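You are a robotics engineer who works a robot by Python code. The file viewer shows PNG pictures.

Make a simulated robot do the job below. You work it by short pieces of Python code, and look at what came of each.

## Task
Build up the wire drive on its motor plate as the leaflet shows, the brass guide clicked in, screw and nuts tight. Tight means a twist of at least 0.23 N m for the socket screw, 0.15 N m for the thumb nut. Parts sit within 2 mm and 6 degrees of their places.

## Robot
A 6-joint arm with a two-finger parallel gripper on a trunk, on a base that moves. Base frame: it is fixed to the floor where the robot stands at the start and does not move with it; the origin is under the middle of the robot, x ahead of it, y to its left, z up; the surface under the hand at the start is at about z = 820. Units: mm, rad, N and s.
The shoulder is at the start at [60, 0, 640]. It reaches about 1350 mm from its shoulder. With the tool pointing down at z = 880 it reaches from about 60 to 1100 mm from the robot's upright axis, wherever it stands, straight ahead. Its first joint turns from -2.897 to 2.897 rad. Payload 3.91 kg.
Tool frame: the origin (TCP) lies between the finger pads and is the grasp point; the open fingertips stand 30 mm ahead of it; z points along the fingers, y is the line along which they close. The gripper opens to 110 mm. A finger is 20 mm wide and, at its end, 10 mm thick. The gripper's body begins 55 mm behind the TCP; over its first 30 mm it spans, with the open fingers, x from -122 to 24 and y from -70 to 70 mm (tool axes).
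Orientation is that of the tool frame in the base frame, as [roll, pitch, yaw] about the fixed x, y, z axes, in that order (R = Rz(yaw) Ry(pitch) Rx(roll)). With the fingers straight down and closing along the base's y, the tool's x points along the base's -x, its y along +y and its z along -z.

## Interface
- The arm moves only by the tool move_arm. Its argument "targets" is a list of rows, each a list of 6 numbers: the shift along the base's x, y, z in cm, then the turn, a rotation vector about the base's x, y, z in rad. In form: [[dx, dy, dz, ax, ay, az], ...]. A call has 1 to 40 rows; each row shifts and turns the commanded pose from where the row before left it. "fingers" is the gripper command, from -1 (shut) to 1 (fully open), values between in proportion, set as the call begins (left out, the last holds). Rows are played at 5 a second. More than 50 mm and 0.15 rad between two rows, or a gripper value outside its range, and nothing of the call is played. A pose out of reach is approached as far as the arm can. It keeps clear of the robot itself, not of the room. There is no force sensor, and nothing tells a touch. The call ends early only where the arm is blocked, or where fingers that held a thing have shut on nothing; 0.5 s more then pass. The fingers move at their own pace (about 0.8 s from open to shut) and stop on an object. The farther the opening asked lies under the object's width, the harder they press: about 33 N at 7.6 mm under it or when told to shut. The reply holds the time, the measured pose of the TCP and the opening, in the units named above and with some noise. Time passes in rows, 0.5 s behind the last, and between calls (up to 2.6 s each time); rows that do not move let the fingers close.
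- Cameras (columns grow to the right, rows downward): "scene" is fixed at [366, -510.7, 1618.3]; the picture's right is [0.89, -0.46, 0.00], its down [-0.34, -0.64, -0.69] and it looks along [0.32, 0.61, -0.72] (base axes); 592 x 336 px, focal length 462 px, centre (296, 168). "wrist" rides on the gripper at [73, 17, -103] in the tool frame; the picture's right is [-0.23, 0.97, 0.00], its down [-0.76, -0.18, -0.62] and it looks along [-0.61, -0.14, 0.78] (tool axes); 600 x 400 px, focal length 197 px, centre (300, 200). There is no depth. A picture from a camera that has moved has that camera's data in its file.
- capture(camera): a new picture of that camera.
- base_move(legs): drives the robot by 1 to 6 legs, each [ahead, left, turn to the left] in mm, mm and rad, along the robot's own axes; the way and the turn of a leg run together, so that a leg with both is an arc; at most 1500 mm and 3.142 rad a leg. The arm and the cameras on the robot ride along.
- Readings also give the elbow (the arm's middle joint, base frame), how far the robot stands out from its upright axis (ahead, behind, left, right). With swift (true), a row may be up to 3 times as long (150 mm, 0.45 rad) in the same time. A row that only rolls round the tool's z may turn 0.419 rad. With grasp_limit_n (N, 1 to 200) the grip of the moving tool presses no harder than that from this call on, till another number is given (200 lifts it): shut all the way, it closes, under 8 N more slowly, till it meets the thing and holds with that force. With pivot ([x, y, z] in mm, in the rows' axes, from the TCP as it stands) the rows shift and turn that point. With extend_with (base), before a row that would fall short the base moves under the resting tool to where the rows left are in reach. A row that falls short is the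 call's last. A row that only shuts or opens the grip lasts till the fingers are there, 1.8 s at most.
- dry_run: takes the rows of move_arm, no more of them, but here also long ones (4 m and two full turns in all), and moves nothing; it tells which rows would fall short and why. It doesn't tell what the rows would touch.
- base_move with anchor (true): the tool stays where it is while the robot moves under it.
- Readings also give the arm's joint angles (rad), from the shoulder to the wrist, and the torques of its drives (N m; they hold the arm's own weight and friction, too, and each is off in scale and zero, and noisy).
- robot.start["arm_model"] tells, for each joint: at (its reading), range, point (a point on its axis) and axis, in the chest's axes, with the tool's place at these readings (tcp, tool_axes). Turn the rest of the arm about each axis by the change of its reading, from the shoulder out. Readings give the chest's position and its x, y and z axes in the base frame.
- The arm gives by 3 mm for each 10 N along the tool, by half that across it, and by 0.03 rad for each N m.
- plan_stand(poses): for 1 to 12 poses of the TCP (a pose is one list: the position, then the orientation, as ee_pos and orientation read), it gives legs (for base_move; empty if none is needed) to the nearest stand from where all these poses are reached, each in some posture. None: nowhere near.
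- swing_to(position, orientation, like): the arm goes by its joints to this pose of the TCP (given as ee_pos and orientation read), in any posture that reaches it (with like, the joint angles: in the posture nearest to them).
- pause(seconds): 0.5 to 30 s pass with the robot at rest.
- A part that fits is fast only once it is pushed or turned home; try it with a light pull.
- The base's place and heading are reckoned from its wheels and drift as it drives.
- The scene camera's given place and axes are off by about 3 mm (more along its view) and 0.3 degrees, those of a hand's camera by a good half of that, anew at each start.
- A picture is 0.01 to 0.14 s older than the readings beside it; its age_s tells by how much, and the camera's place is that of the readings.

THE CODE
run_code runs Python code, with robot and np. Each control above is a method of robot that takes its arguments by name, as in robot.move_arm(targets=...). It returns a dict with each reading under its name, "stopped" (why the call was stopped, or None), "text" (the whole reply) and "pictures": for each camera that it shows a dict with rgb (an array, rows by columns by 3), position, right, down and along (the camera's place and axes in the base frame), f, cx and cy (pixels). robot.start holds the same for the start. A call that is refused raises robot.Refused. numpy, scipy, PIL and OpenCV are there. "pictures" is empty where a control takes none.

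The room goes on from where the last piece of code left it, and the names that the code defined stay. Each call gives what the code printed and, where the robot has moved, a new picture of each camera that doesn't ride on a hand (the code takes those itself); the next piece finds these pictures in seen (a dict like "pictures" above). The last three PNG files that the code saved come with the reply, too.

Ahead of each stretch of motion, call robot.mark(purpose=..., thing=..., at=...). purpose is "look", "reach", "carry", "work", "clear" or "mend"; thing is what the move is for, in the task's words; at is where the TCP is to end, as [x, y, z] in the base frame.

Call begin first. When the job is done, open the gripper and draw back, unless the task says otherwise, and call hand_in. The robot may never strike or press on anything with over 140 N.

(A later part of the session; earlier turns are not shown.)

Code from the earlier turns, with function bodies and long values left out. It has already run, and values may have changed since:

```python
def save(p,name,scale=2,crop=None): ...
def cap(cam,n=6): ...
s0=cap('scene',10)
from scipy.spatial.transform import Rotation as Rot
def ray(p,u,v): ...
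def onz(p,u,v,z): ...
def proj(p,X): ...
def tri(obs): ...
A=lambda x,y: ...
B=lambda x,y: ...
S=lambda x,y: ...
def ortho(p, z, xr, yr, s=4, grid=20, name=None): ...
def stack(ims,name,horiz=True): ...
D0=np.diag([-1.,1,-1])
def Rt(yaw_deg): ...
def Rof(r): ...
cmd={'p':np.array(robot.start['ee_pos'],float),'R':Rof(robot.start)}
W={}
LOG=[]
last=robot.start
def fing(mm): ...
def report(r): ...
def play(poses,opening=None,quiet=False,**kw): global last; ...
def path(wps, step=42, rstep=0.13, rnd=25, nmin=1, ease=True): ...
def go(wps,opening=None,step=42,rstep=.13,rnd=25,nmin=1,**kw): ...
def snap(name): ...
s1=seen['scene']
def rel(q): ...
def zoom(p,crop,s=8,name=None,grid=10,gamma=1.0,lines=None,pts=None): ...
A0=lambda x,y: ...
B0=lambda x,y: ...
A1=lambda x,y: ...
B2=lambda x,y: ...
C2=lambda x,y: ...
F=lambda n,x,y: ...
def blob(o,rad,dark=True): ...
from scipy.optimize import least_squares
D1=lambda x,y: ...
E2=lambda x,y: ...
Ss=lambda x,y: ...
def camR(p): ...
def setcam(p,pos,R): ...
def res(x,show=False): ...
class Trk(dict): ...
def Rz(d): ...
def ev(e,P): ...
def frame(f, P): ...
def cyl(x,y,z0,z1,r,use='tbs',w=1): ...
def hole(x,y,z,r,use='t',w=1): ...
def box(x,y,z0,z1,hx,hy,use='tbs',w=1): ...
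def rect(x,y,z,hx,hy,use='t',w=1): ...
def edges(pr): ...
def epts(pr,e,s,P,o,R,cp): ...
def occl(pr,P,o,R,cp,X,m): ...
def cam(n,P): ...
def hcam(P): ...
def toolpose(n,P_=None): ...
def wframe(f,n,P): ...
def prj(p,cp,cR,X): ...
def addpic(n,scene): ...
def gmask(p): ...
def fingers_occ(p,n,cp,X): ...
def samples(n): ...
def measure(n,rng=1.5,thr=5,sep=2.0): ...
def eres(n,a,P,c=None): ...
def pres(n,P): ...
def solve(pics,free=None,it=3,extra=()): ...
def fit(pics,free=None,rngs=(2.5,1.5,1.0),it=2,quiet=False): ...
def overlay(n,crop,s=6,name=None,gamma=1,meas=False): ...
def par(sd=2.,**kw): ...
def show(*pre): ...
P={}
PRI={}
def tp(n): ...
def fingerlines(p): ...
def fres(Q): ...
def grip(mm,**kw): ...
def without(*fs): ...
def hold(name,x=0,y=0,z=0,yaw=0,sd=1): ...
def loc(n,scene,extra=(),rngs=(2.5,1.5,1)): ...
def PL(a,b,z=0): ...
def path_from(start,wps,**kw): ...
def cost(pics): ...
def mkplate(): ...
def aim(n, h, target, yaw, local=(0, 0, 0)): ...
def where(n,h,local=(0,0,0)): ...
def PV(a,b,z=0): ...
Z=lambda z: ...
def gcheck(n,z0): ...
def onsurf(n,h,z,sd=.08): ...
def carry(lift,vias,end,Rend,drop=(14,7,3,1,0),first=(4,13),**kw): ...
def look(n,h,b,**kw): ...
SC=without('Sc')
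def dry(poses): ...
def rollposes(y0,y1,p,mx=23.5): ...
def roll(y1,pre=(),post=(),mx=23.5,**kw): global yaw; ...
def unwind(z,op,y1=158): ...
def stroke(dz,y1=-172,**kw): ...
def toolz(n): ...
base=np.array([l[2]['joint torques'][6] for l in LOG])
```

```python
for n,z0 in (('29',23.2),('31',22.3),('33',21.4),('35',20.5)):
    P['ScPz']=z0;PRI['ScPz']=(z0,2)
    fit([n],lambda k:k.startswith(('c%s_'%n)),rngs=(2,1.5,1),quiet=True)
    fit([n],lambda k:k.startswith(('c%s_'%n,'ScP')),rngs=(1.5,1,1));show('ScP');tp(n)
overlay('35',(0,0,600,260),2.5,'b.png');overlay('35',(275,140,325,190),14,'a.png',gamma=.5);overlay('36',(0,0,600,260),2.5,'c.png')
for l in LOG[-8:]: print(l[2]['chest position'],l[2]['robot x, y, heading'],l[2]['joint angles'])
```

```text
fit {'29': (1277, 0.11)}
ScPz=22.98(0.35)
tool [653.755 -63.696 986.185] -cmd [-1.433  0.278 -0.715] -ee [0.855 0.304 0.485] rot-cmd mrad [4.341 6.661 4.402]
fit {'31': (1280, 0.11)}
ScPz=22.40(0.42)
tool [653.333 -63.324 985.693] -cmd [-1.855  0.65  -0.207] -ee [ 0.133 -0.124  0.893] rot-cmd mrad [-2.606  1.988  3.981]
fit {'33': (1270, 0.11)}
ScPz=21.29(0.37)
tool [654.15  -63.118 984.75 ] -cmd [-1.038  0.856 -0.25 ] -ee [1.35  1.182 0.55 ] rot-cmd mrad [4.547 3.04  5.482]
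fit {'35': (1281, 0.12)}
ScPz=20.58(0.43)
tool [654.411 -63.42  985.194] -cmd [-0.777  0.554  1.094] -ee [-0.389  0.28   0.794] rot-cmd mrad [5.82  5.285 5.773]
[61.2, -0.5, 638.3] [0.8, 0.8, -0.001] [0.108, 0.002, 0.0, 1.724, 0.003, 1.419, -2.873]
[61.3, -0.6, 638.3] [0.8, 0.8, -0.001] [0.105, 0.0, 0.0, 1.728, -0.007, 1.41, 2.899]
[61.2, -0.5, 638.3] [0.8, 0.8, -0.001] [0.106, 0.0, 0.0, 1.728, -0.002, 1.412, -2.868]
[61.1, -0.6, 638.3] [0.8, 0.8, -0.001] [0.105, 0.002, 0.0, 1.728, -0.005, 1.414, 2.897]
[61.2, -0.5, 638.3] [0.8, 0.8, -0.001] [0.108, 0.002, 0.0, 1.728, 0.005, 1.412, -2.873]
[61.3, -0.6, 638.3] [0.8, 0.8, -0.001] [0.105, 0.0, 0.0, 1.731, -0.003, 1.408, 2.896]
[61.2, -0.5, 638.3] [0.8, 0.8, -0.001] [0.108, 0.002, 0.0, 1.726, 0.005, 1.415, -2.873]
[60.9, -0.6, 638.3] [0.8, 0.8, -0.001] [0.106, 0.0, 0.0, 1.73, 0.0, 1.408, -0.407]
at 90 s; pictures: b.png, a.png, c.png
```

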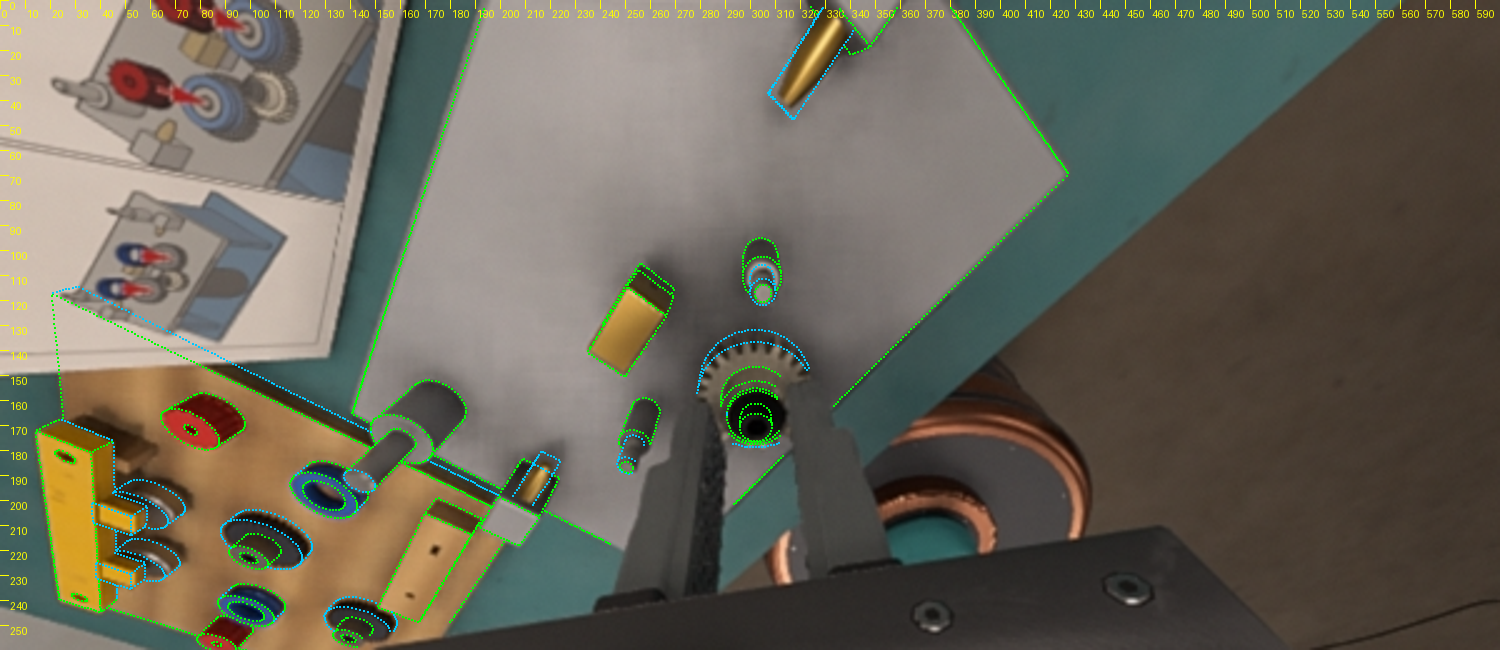

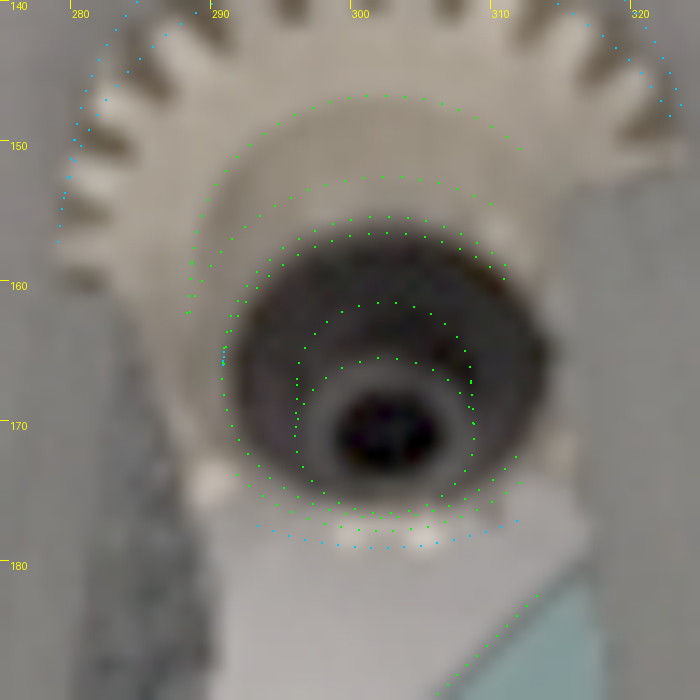

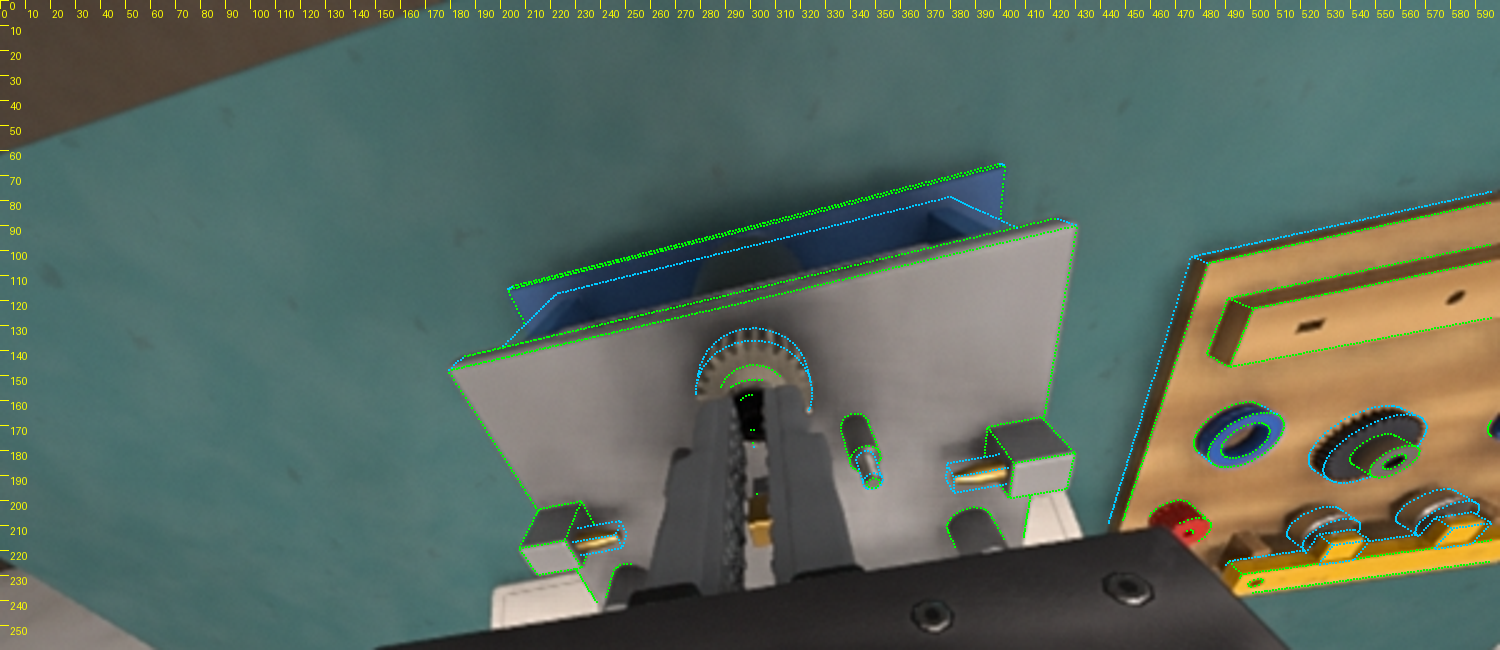

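```python
r=roll(-100);x=toolz('37')
```

```text
t 91.4 ee [653.6, -63.3, 984.8] err [-1.59  0.67  1.1 ] rerr [-1.1 -0.4  4.7] open 8.0 q7 1.634 tq [1.21, -20.1, -0.63, -12.65, 0.2, -1.32, -0.05] 
tool [653.821 -64.089 984.712] -cmd [-1.367 -0.115  1.012] -ee [ 0.221 -0.789 -0.088] rot-cmd mrad [-1.404  1.52   6.149]
tool over shaft [-0.117 -0.565 54.807]
at 91 s; pictures: scene
```

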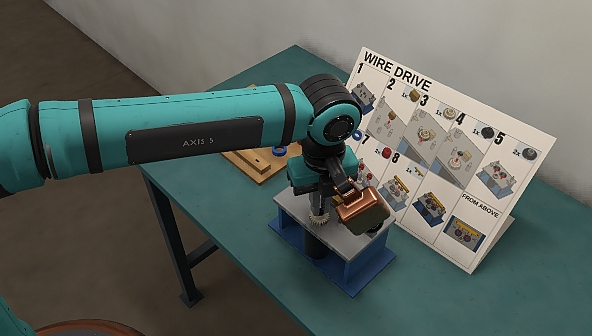

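```python
def tq(n=3):
    global last
    v=[last['joint torques']]
    for i in range(n): last=robot.pause(seconds=.5);v.append(last['joint torques'])
    v=np.array(v);print('tq7',v[:,6],'mean',v.mean(0));return v
tq(3)
robot.mark(purpose='clear',thing='socket screw',at=[float(x) for x in PL(P['sh_a'],0,110)])
r=grip(34)
P['ScPz']=20.1;PRI['ScPz']=(20.1,2);snap('38');loc('38',SC);fit(['38'],lambda k:k.startswith(('c38_','ScP')),rngs=(1.2,1));show('ScP')
stack([zoom(W['38'],(275,140,325,190),14,gamma=.5),overlay('38',(275,140,325,190),14,gamma=.5)],'a.png')
zoom(s1,(0,0,592,336),2.6,'b.png',grid=20);zoom(W['14'],(300,0,600,260),3,'c.png',grid=20)
```

```text
tq7 [-0.05 -0.14 -0.13 -0.09] mean [  1.012 -20.545  -0.635 -12.812   0.39   -0.79   -0.103]
t 94.3 ee [653.7, -63.1, 982.7] err [-1.49  0.87 -1.  ] rerr [-1.9  0.9  4.7] open 33.8 q7 1.635 tq [0.97, -21.41, -1.05, -12.4, 0.13, -0.38, -0.17] 
fit {'38': (648, 0.26)}
tool [654.192 -63.462 983.554] -cmd [-0.996  0.512 -0.146] -ee [ 0.492 -0.362  0.854] rot-cmd mrad [-1.297  3.725  5.323]
fit {'38': (615, 0.24)}
ScPz=18.87(0.13)
at 94 s; pictures: scene, a.png, b.png, c.png
```

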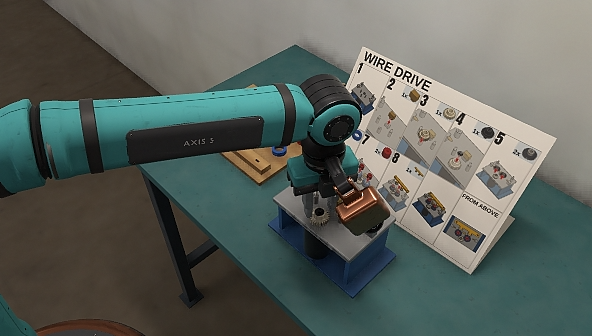

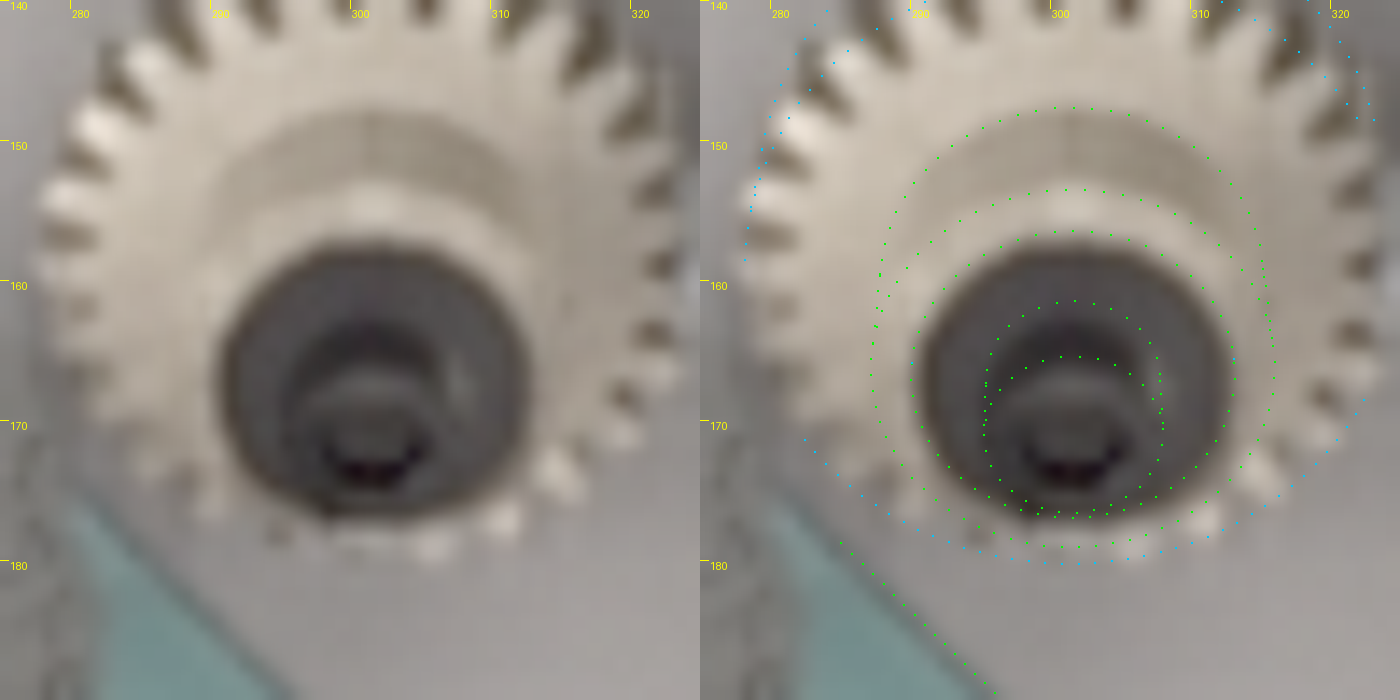

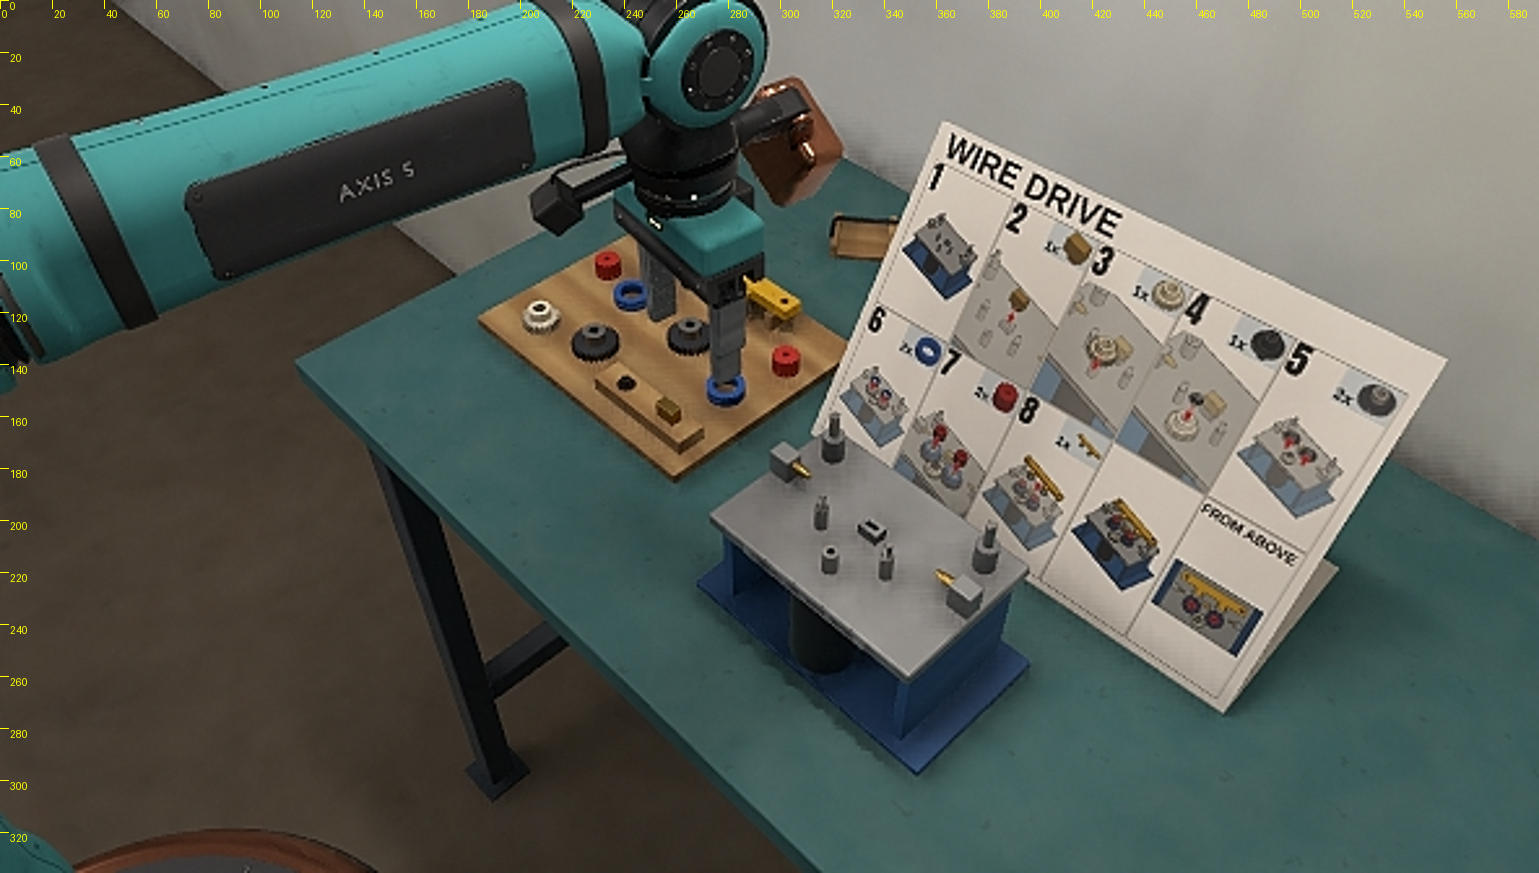

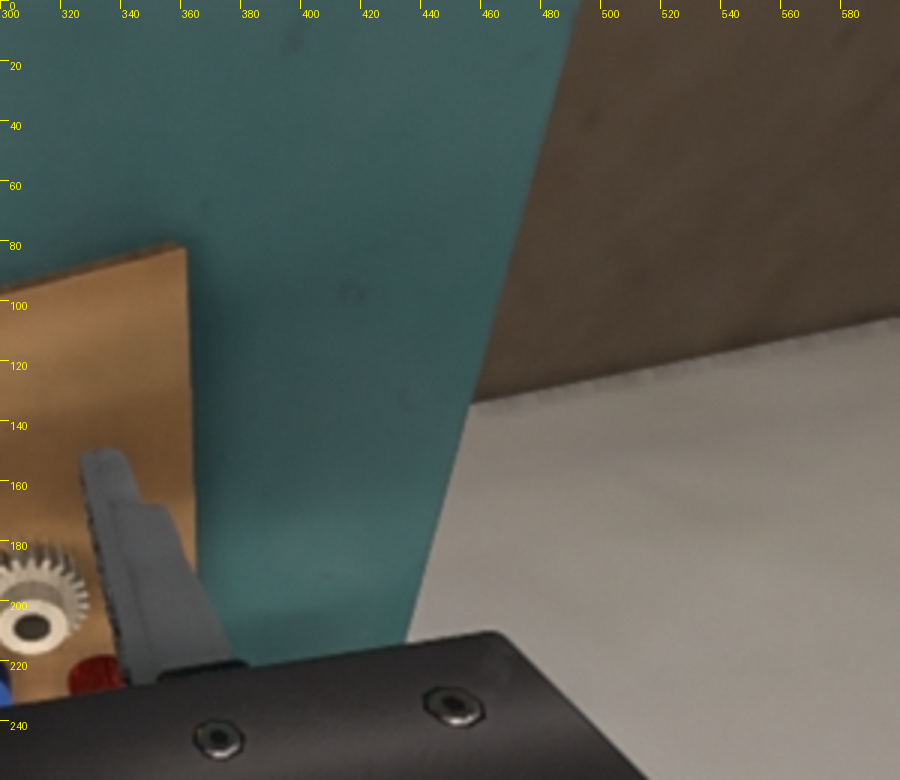

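```python
def AB(X): return (Rz(-P['pyaw'])@(np.array(X)-PL(0,0))).round(1)
for u,v in((457,134.5),(598,106)): x=onz(W['14'],u,v,0);print('wall',x,AB(x))
for u,v in((105/2.6,0),(455/2.6,272/2.6)): x=onz(s1,u,v,0);print('wall',x,AB(x))
for u,v in((296,45),(1405/2.6,462/2.6),(592,208),(295/2.6,361/2.6),(830/2.6,872/2.6)): x=onz(s1,u,v,820);print('table',x,AB(x))
print('leg',onz(s1,497/2.6,770/2.6,0))
for nm,(u,v) in dict(bend=(400+610/6,1072/6),end=(400+443/6,1205/6),short=(400+560/6,1050/6),spot=(400+520/6,1040/6)).items():
    for z in(835,845):x=onz(W['0'],u,v,z);print(nm,x,AB(x))
e=PV(0,1);bl=onz(W['1'],337.8,172.3,821);o,d=ray(s1,945/2.6,122/2.6);tl=o+d*((bl-o)@e)/(d@e);print('leaflet left',AB(bl),AB(tl))
zoom(W['0'],(450,160,520,210),16,'a.png',gamma=.7);zoom(s1,(305,70,355,110),22,'b.png',gamma=.7);overlay('38',(0,0,600,260),2.5,'c.png')
```

```text
wall [ 831.738 1217.088    0.   ] [ 494.5 1175.2 -929.9]
wall [ 659.345 1799.189    0.   ] [ 496.9 1782.3 -929.9]
wall [ 213.441 3277.994    0.   ] [ 495.6 3326.9 -929.9]
wall [ 720.281 1609.826    0.   ] [ 500.8 1583.4 -929.9]
table [980.816 653.114 820.   ] [ 474.9  592.2 -109.9]
table [1219.582 -127.739  820.   ] [ 478.7 -224.3 -109.9]
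table [1248.892 -246.208  820.   ] [ 472.7 -346.2 -109.9]
table [360.67  477.642 820.   ] [-169.5  602.7 -109.9]
table [ 569.451 -215.876  820.   ] [-169.2 -121.6 -109.9]
leg [416.667 447.064   0.   ]
bend [935.399 413.847 835.   ] [362.5 376.1 -94.9]
bend [926.468 403.505 845.   ] [351.  368.8 -84.9]
end [1006.072  362.355  835.   ] [415.4 306.5 -94.9]
end [995.642 353.105 845.   ] [402.7 300.6 -84.9]
short [916.676 386.413 835.   ] [336.7 355.3 -94.9]
short [908.142 376.653 845.   ] [325.7 348.4 -84.9]
spot [906.53  366.417 835.   ] [321.2 339.  -94.9]
spot [898.211 357.081 845.   ] [310.5 332.5 -84.9]
leaflet left [ 119.2  172.8 -108.9] [264.2 172.8 158.4]
at 94 s; pictures: a.png, b.png, c.png
```

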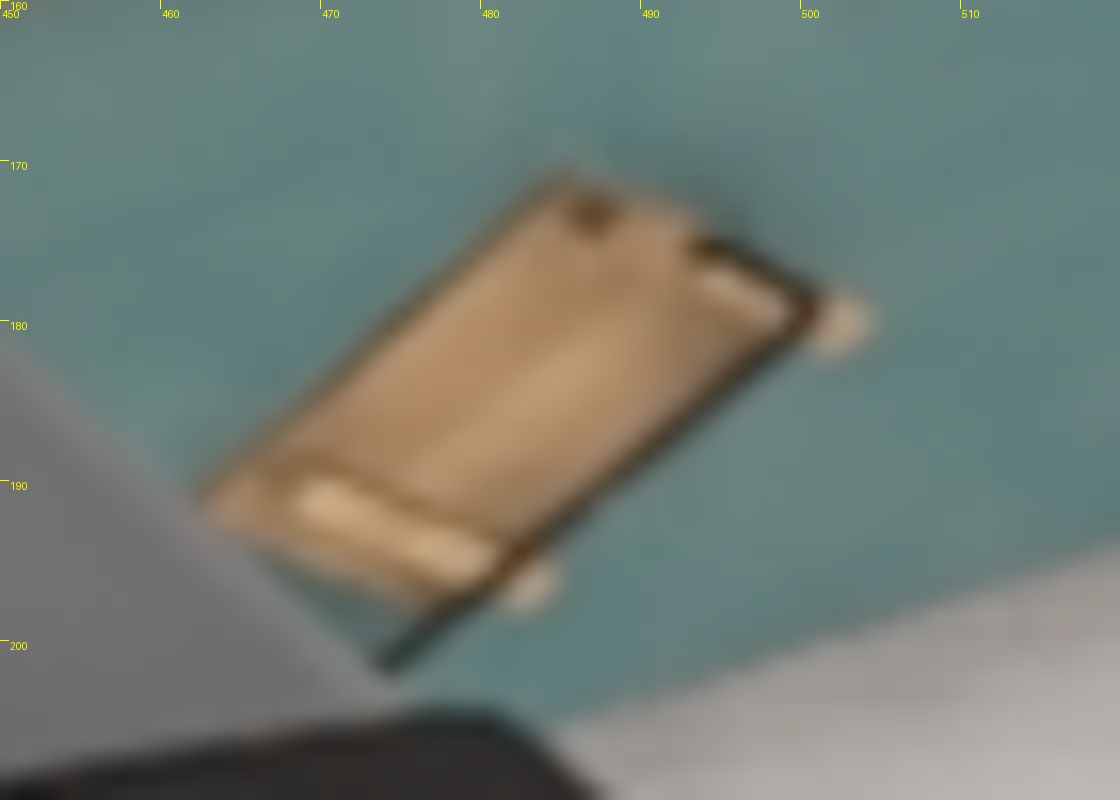

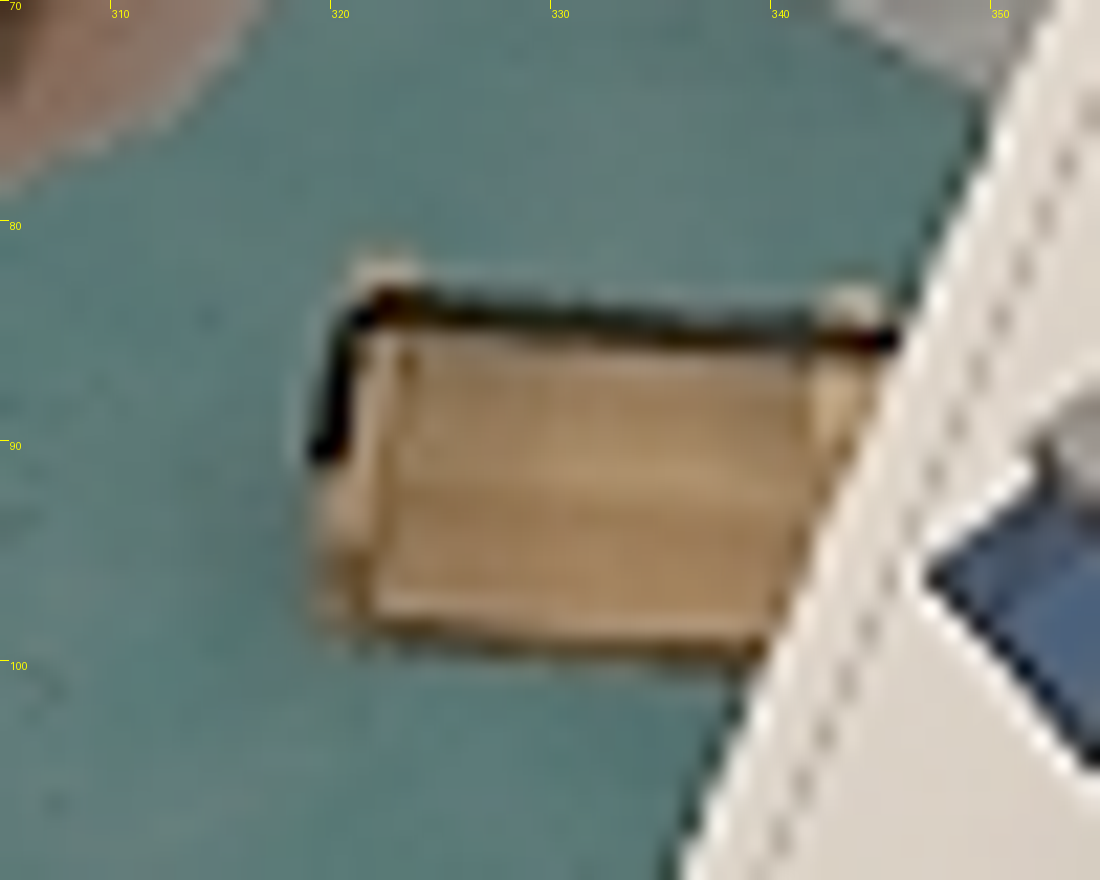

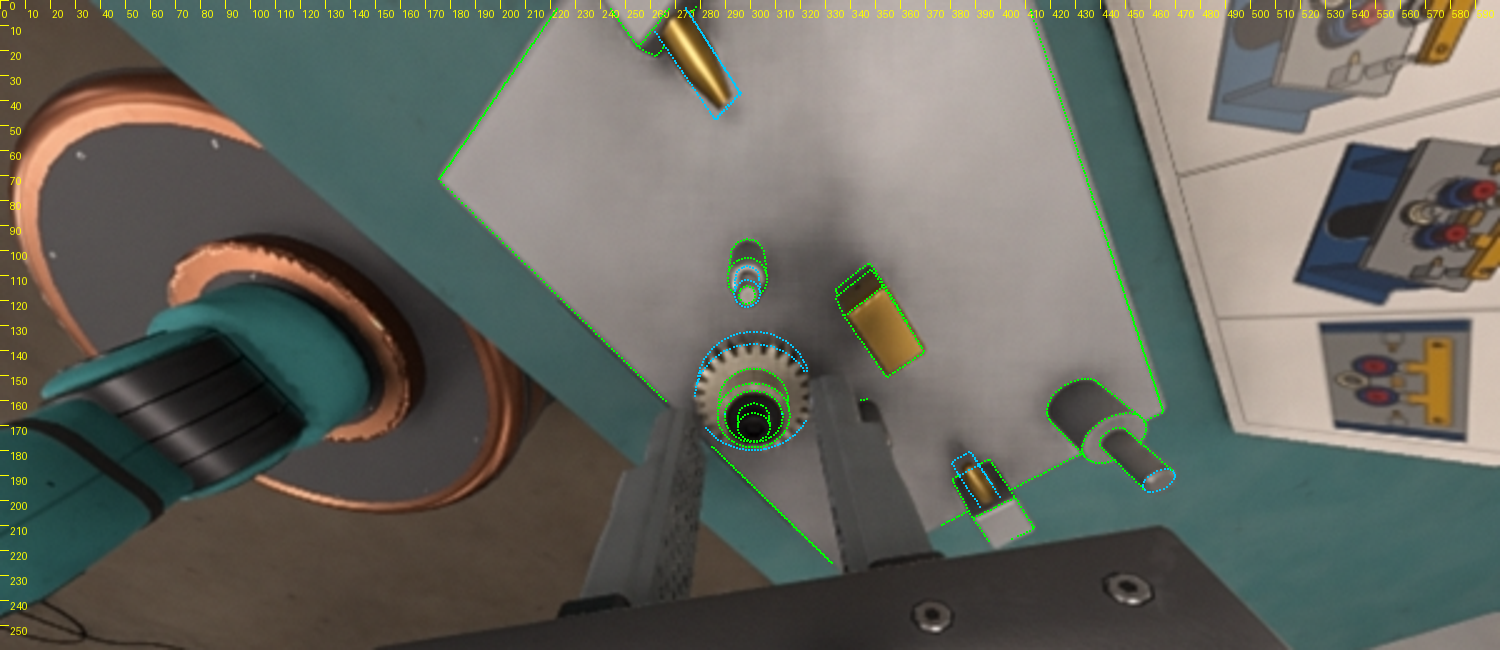

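```python
robot.mark(purpose='reach',thing='hex key',at=[955,378,875])
c=cmd['p'].copy()
poses=path([(c+[0,0,55],Rt(-100)),(PL(-20,150,130),Rt(-60)),(PL(80,300,130),Rt(-33)),(PL(325,345,75),Rt(-33))],rnd=50)
print(len(poses));dry(poses)
r=play(poses,opening=40);yaw=-33.
snap('39');save(W['39'],'a.png',2.5);print(r['elbow'],r['joint angles'])
```

```text
19
every row is in reach
t 98.9 ee [908.4, 374.4, 1004.3] err [-0.05  1.17 -0.61] rerr [-4.1  0.3  1.4] open 39.9 q7 0.991 tq [2.48, -53.05, -0.73, -12.26, 0.2, -0.36, -0.22] 
[413.3, 154.3, 1092.8] [-0.417, 0.625, 0.0, 0.806, -0.003, 1.705, 0.991]
at 99 s; pictures: scene, a.png
```

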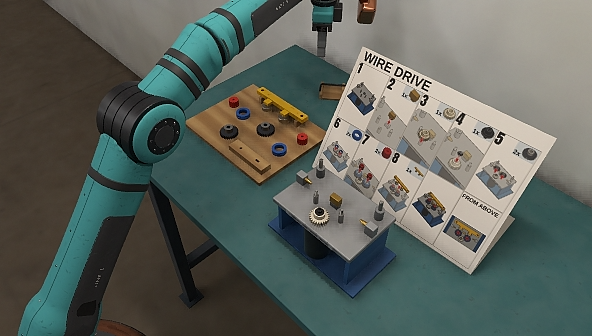

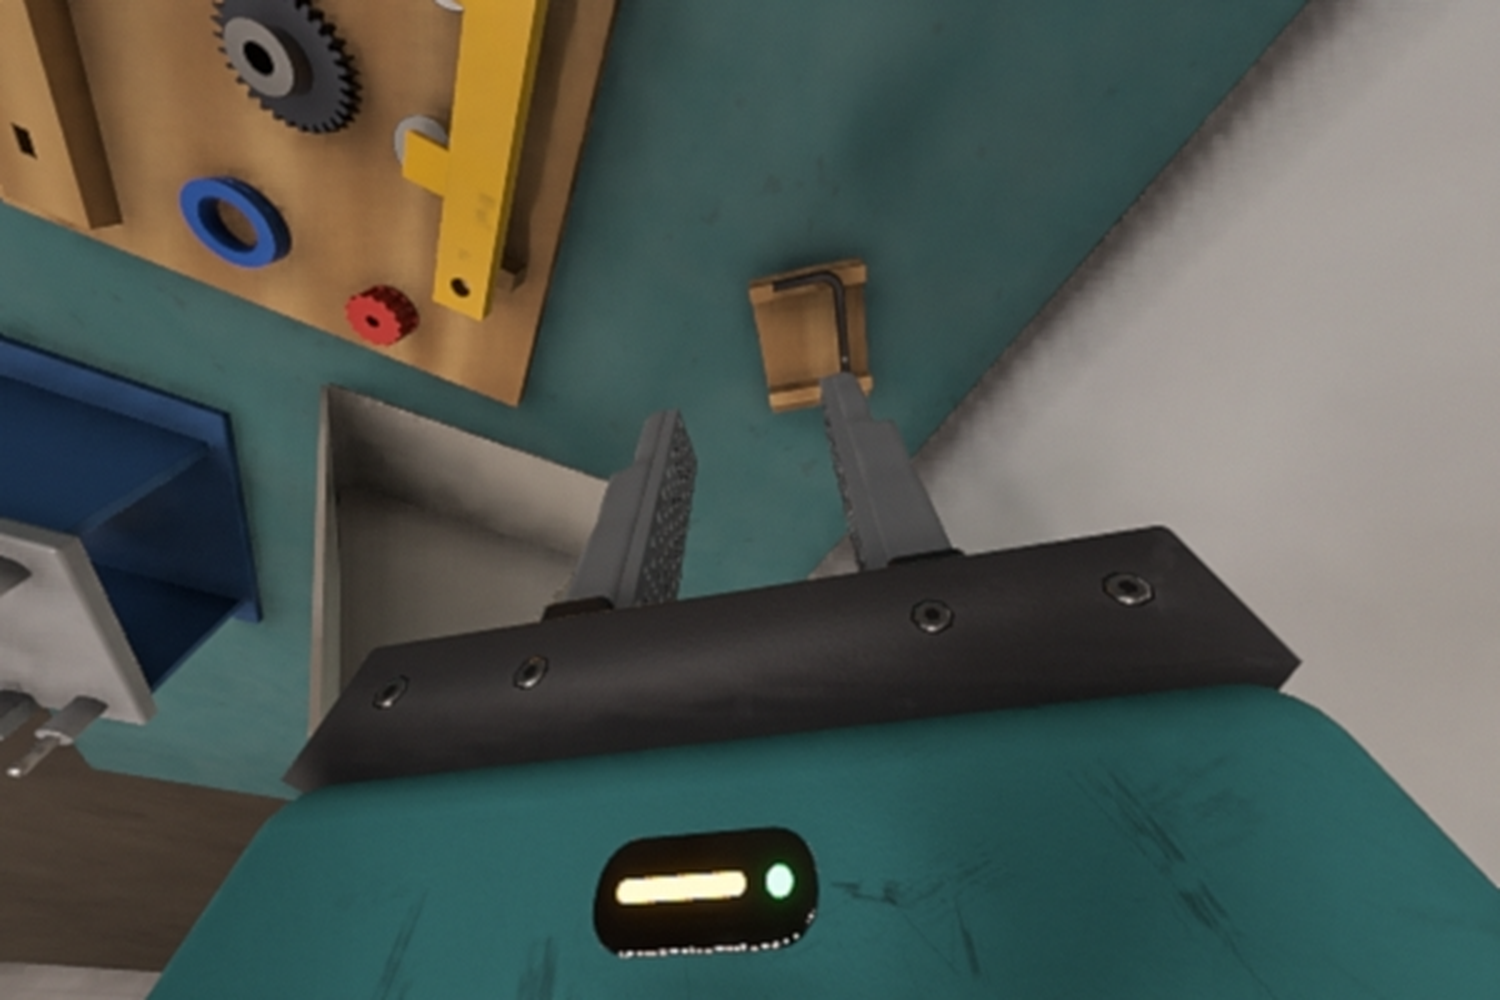

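```python
P['ScPz']=20.0;PRI['ScPz']=(20,.5)
loc('39',SC,rngs=(3,2,1.5,1))
K0=lambda x,y:(W['0'],450+x/16,160+y/16)
zoom(W['39'],(285,90,365,175),14,'a.png',gamma=.7);overlay('39',(0,0,600,330),2.5,'c.png')
```

```text
fit {'39': (1600, 0.14)}
tool [ 907.496  374.23  1003.499] -cmd [-0.952  0.996 -1.406] -ee [-0.904 -0.17  -0.801] rot-cmd mrad [-4.358 -1.213  1.009]
at 99 s; pictures: a.png, c.png
```

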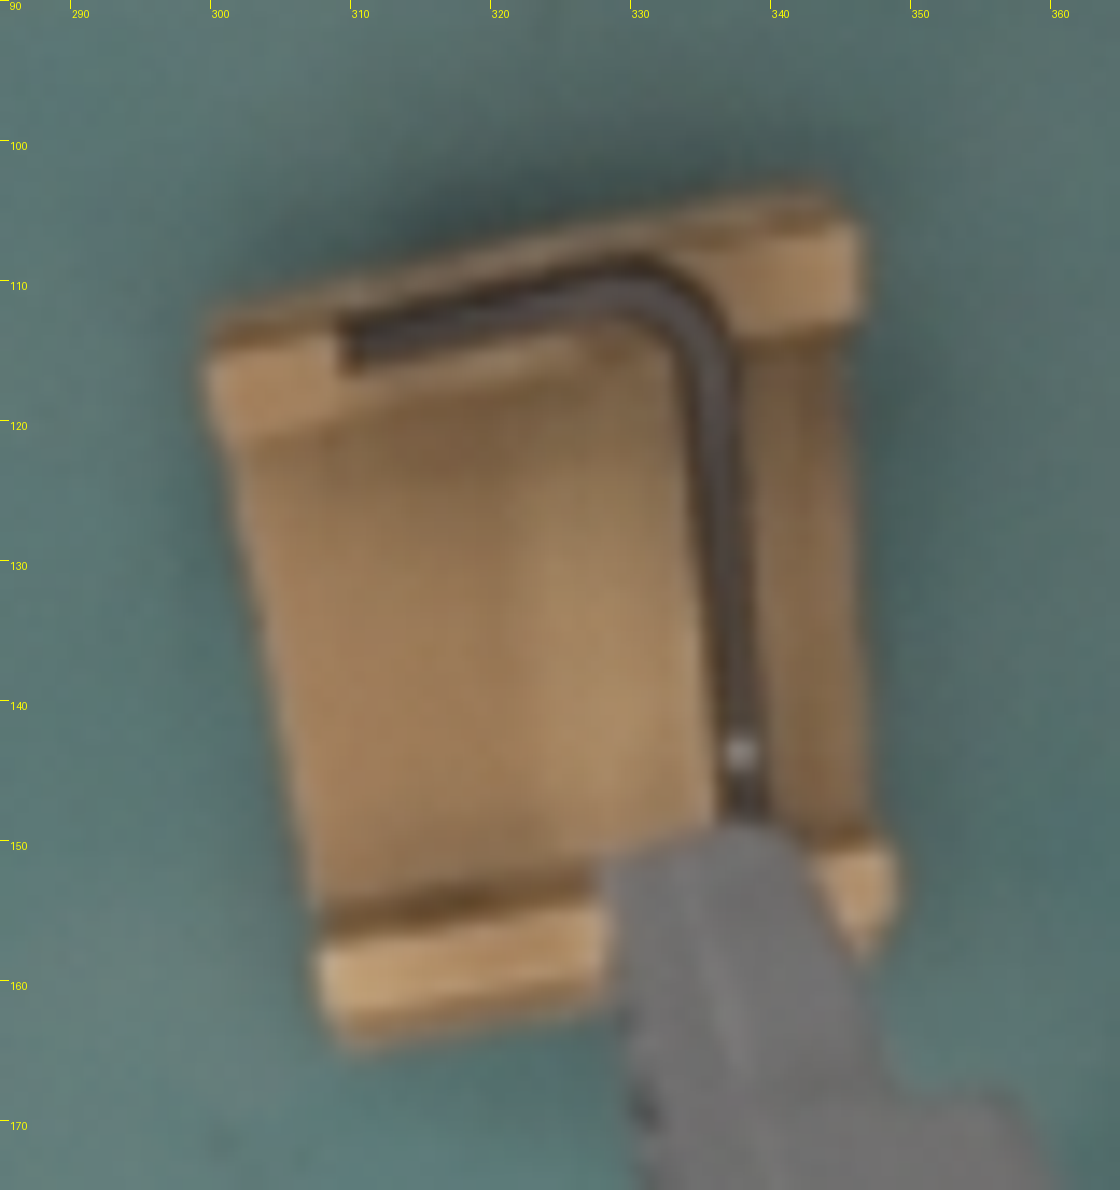

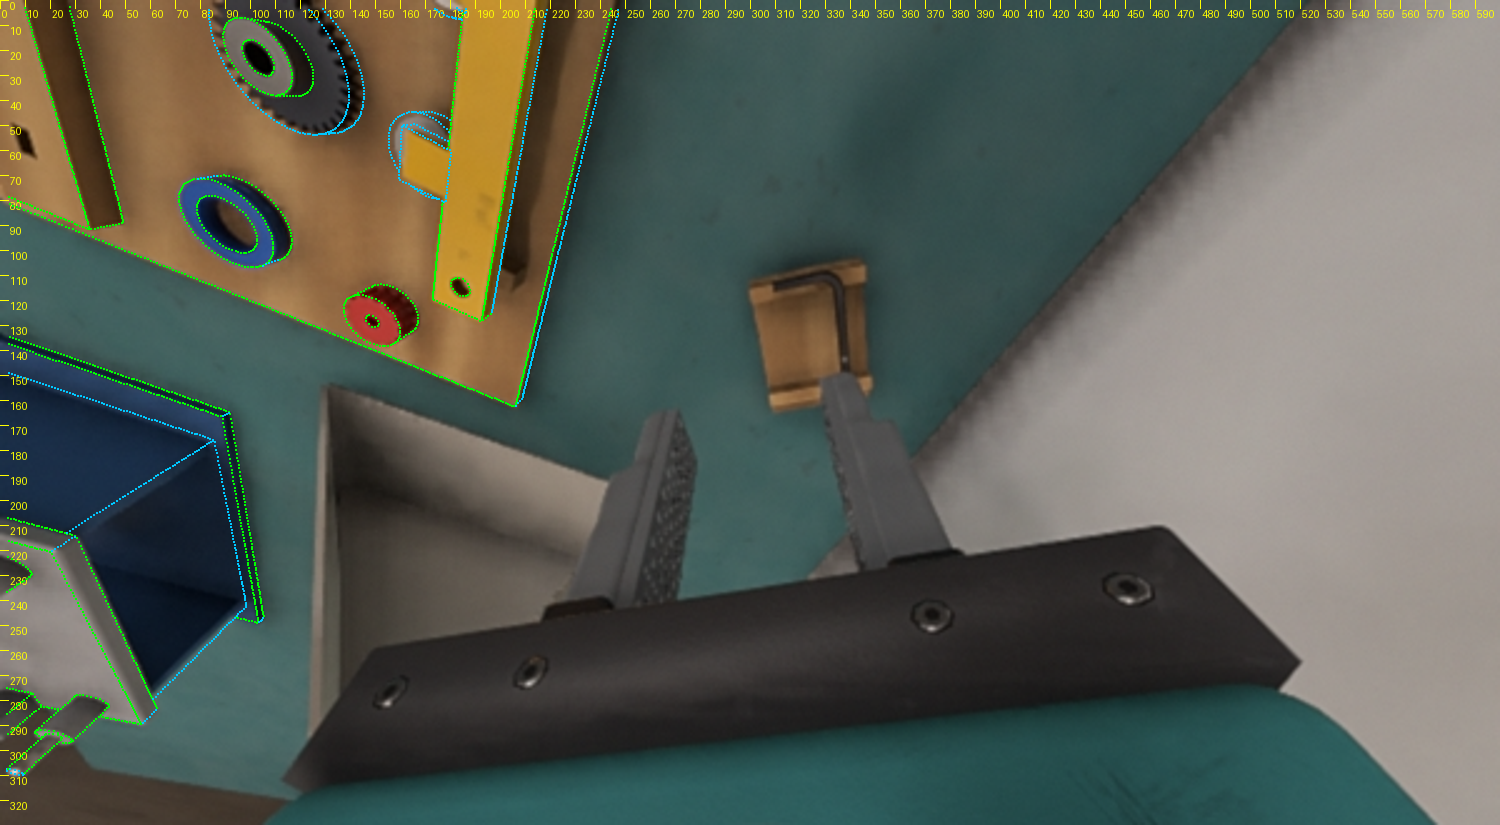

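```python
K9=lambda x,y:(W['39'],285+x/14,90+y/14)
for k,o in dict(tip=(K0(690,243),K9(338,343)),corner=(K0(822,305),K9(698,268)),railA_far=(K0(875,322),K9(862,228)),railB_far=(K0(535,612),K9(903,910)),railB_near=(K0(315,478),K9(318,945)),base_nl=(K0(565,168),K9(200,322)),base_fl=(K0(195,508),K9(335,1058)),railA_near=(K0(620,205),K9(205,355))).items():
    x,e=tri(o);print(k,x,AB(x),e)
for z in(838,840,842):
    a=onz(*K9(698,268),z);b=onz(*K9(745,810),z);c=onz(*K9(338,343),z);d=onz(*K0(372,670),z)
    print(z,a,np.degrees(np.arctan2(*(b-a)[1::-1])),np.degrees(np.arctan2(*(c-a)[1::-1])),np.linalg.norm(c-a),np.linalg.norm(d-a),np.degrees(np.arctan2(*(d-a)[1::-1])))
print(robot.start['arm_model'])
zoom(seen['scene'],(280,0,400,110),10,'a.png')
```

```text
tip [913.637 382.343 838.879] [332.6 352.2 -91. ] [array([ 0.1, -0.1]), array([0.1, 0.2])]
corner [932.365 409.251 839.257] [358.3 372.6 -90.6] [array([ 0.1, -0.2]), array([0.1, 0.4])]
railA_far [940.534 421.674 837.367] [369.7 382.2 -92.5] [array([ 0., -0.]), array([0. , 0.1])]
railB_far [996.659 383.887 838.833] [412.5 329.8 -91.1] [array([ 0.1, -0.2]), array([0.1, 0.5])]
railB_near [956.996 337.462 835.007] [361.2 296.8 -94.9] [array([ 0.1, -0.2]), array([0.1, 0.4])]
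base_nl [906.256 371.663 821.934] [ 322.4  344.1 -108. ] [array([ 0., -0.]), array([0., 0.])]
base_fl [970.878 326.304 824.806] [ 371.3  282.1 -105.1] [array([-0.1,  0.3]), array([-0.2, -0.5])]
railA_near [906.465 372.233 834.205] [322.8 344.6 -95.7] [array([ 0. , -0.1]), array([0. , 0.1])]
838 [932.301 409.393 838.   ] -34.40076357815497 -124.63251938919102 32.89771182965237 90.09229265527541 -33.92064754794887
840 [931.716 409.524 840.   ] -34.400763578155 -124.63251938919113 32.649678660604835 89.97111710274145 -35.506154416586156
842 [931.13  409.655 842.   ] -34.40076357815507 -124.63251938919106 32.40164549155728 89.91899245619854 -37.09471780318852
{'at': [0.16808, -0.05794, 0.0, 1.3816, 0.00017, 1.81636, -0.16808], 'range': [[-2.86234, 2.86234], [-1.46608, 2.05949], [0.0, 0.0], [0.03491, 2.56563], [-2.86234, 2.86234], [-2.00713, 2.00713], [-3.00197, 3.00197]], 'point': [[-1.3, 0.1, -149.3], [-1.7, 0.2, 0.7], [-12.3, 2.0, 178.2], [8.4, -1.6, 595.2], [164.4, -28.1, 683.3], [519.9, -88.4, 775.3], [520.2, -88.4, 705.3]], 'axis': [[0.0026, -0.0003, -1.0], [0.1672, 0.9859, 0.0002], [0.0, 0.0, 0.0], [0.1672, 0.9859, 0.0002], [0.9553, -0.1621, 0.2473], [0.1672, 0.9859, 0.0004], [0.0043, -0.0003, -1.0]], 'slides': [False, False, False, False, False, False, False], 'tcp': [520.8, -88.5, 570.3], 'tool_axes': [[-1.0, 0.0, -0.0043], [0.0, 1.0, -0.0003], [0.0043, -0.0003, -1.0]]}
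at 99 s; pictures: a.png
```

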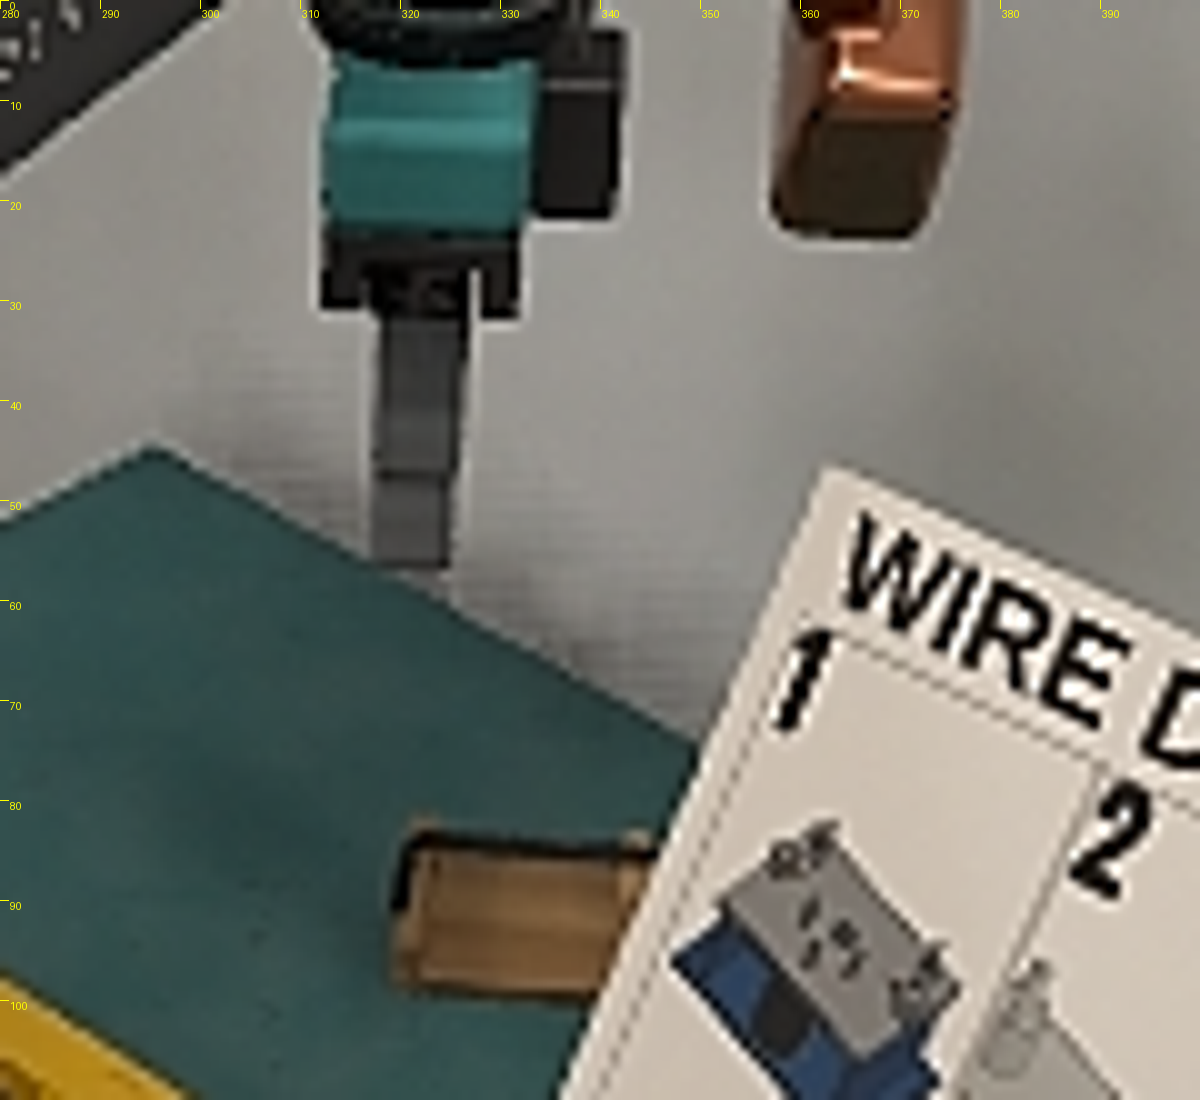

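```python
AM=robot.start['arm_model'];CH=np.array(robot.start['chest position']);CA=np.array(robot.start['chest axes']).T
def fk(q):
    pts=[np.array(p,float) for p in AM['point']];ax=[np.array(a,float) for a in AM['axis']];t=np.array(AM['tcp'],float);R=np.array(AM['tool_axes'],float).T
    for i in range(7):
        if i==2: continue
        M=Rot.from_rotvec(ax[i]/np.linalg.norm(ax[i])*(q[i]-AM['at'][i])).as_matrix()
        for j in range(i+1,7): pts[j]=pts[i]+M@(pts[j]-pts[i]);ax[j]=M@ax[j]
        t=pts[i]+M@(t-pts[i]);R=M@R
    return CH+CA@t,CA@R,[CH+CA@p for p in pts],[CA@a for a in ax]
def ik(p,R,q0):
    def f(x):
        q=np.insert(x,2,0);t,RR,_,_=fk(q);return np.r_[(t-p)/200,Rot.from_matrix(RR@R.T).as_rotvec(),1e-3*(x-np.delete(q0,2))]
    s=least_squares(f,np.delete(q0,2));return np.insert(s.x,2,0),np.abs(s.fun[:6]).max()
print(fk(last['joint angles'])[0],last['ee_pos'])
HB={'body':(-24,24,-62,62,55,105),'valve':(24,48,-25,25,70,110),'box':(82,130,-38,38,58,150),'cam':(-108,-62,-3,43,92,142),'wrist':(-42,42,-42,42,105,170)}
def hpts(b): return np.array([[x,y,z] for x in b[:2] for y in b[2:4] for z in b[4:]],float)
def boxlines(p,tcp,R):
    L=[]
    for k,b in HB.items():
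        X=tcp+hpts(b)@(R@D0).T;q=proj(p,X)
        for i in range(8):
            for m in(1,2,4):
                if not i&m: L.append([q[i],q[i|m]])
    return L
def sc(p):
    p=dict(p)
    for k in('position','right','down','along'): p[k]=s1[k]
    return p
sn=sc(robot.capture(camera='scene')['pictures']['scene'])
zoom(sc(s0),(195,0,400,140),6,'a.png',lines=boxlines(s1,W['0']['ee'],W['0']['Ree']))
zoom(s1,(190,0,350,125),7,'b.png',lines=boxlines(s1,W['1']['ee'],W['1']['Ree']))
zoom(sn,(270,0,400,70),9,'c.png',lines=boxlines(s1,cmd['p'],cmd['R']))
```

```text
[ 901.574  372.655 1010.979] [908.4, 374.4, 1004.3]
at 99 s; pictures: a.png, b.png, c.png
```

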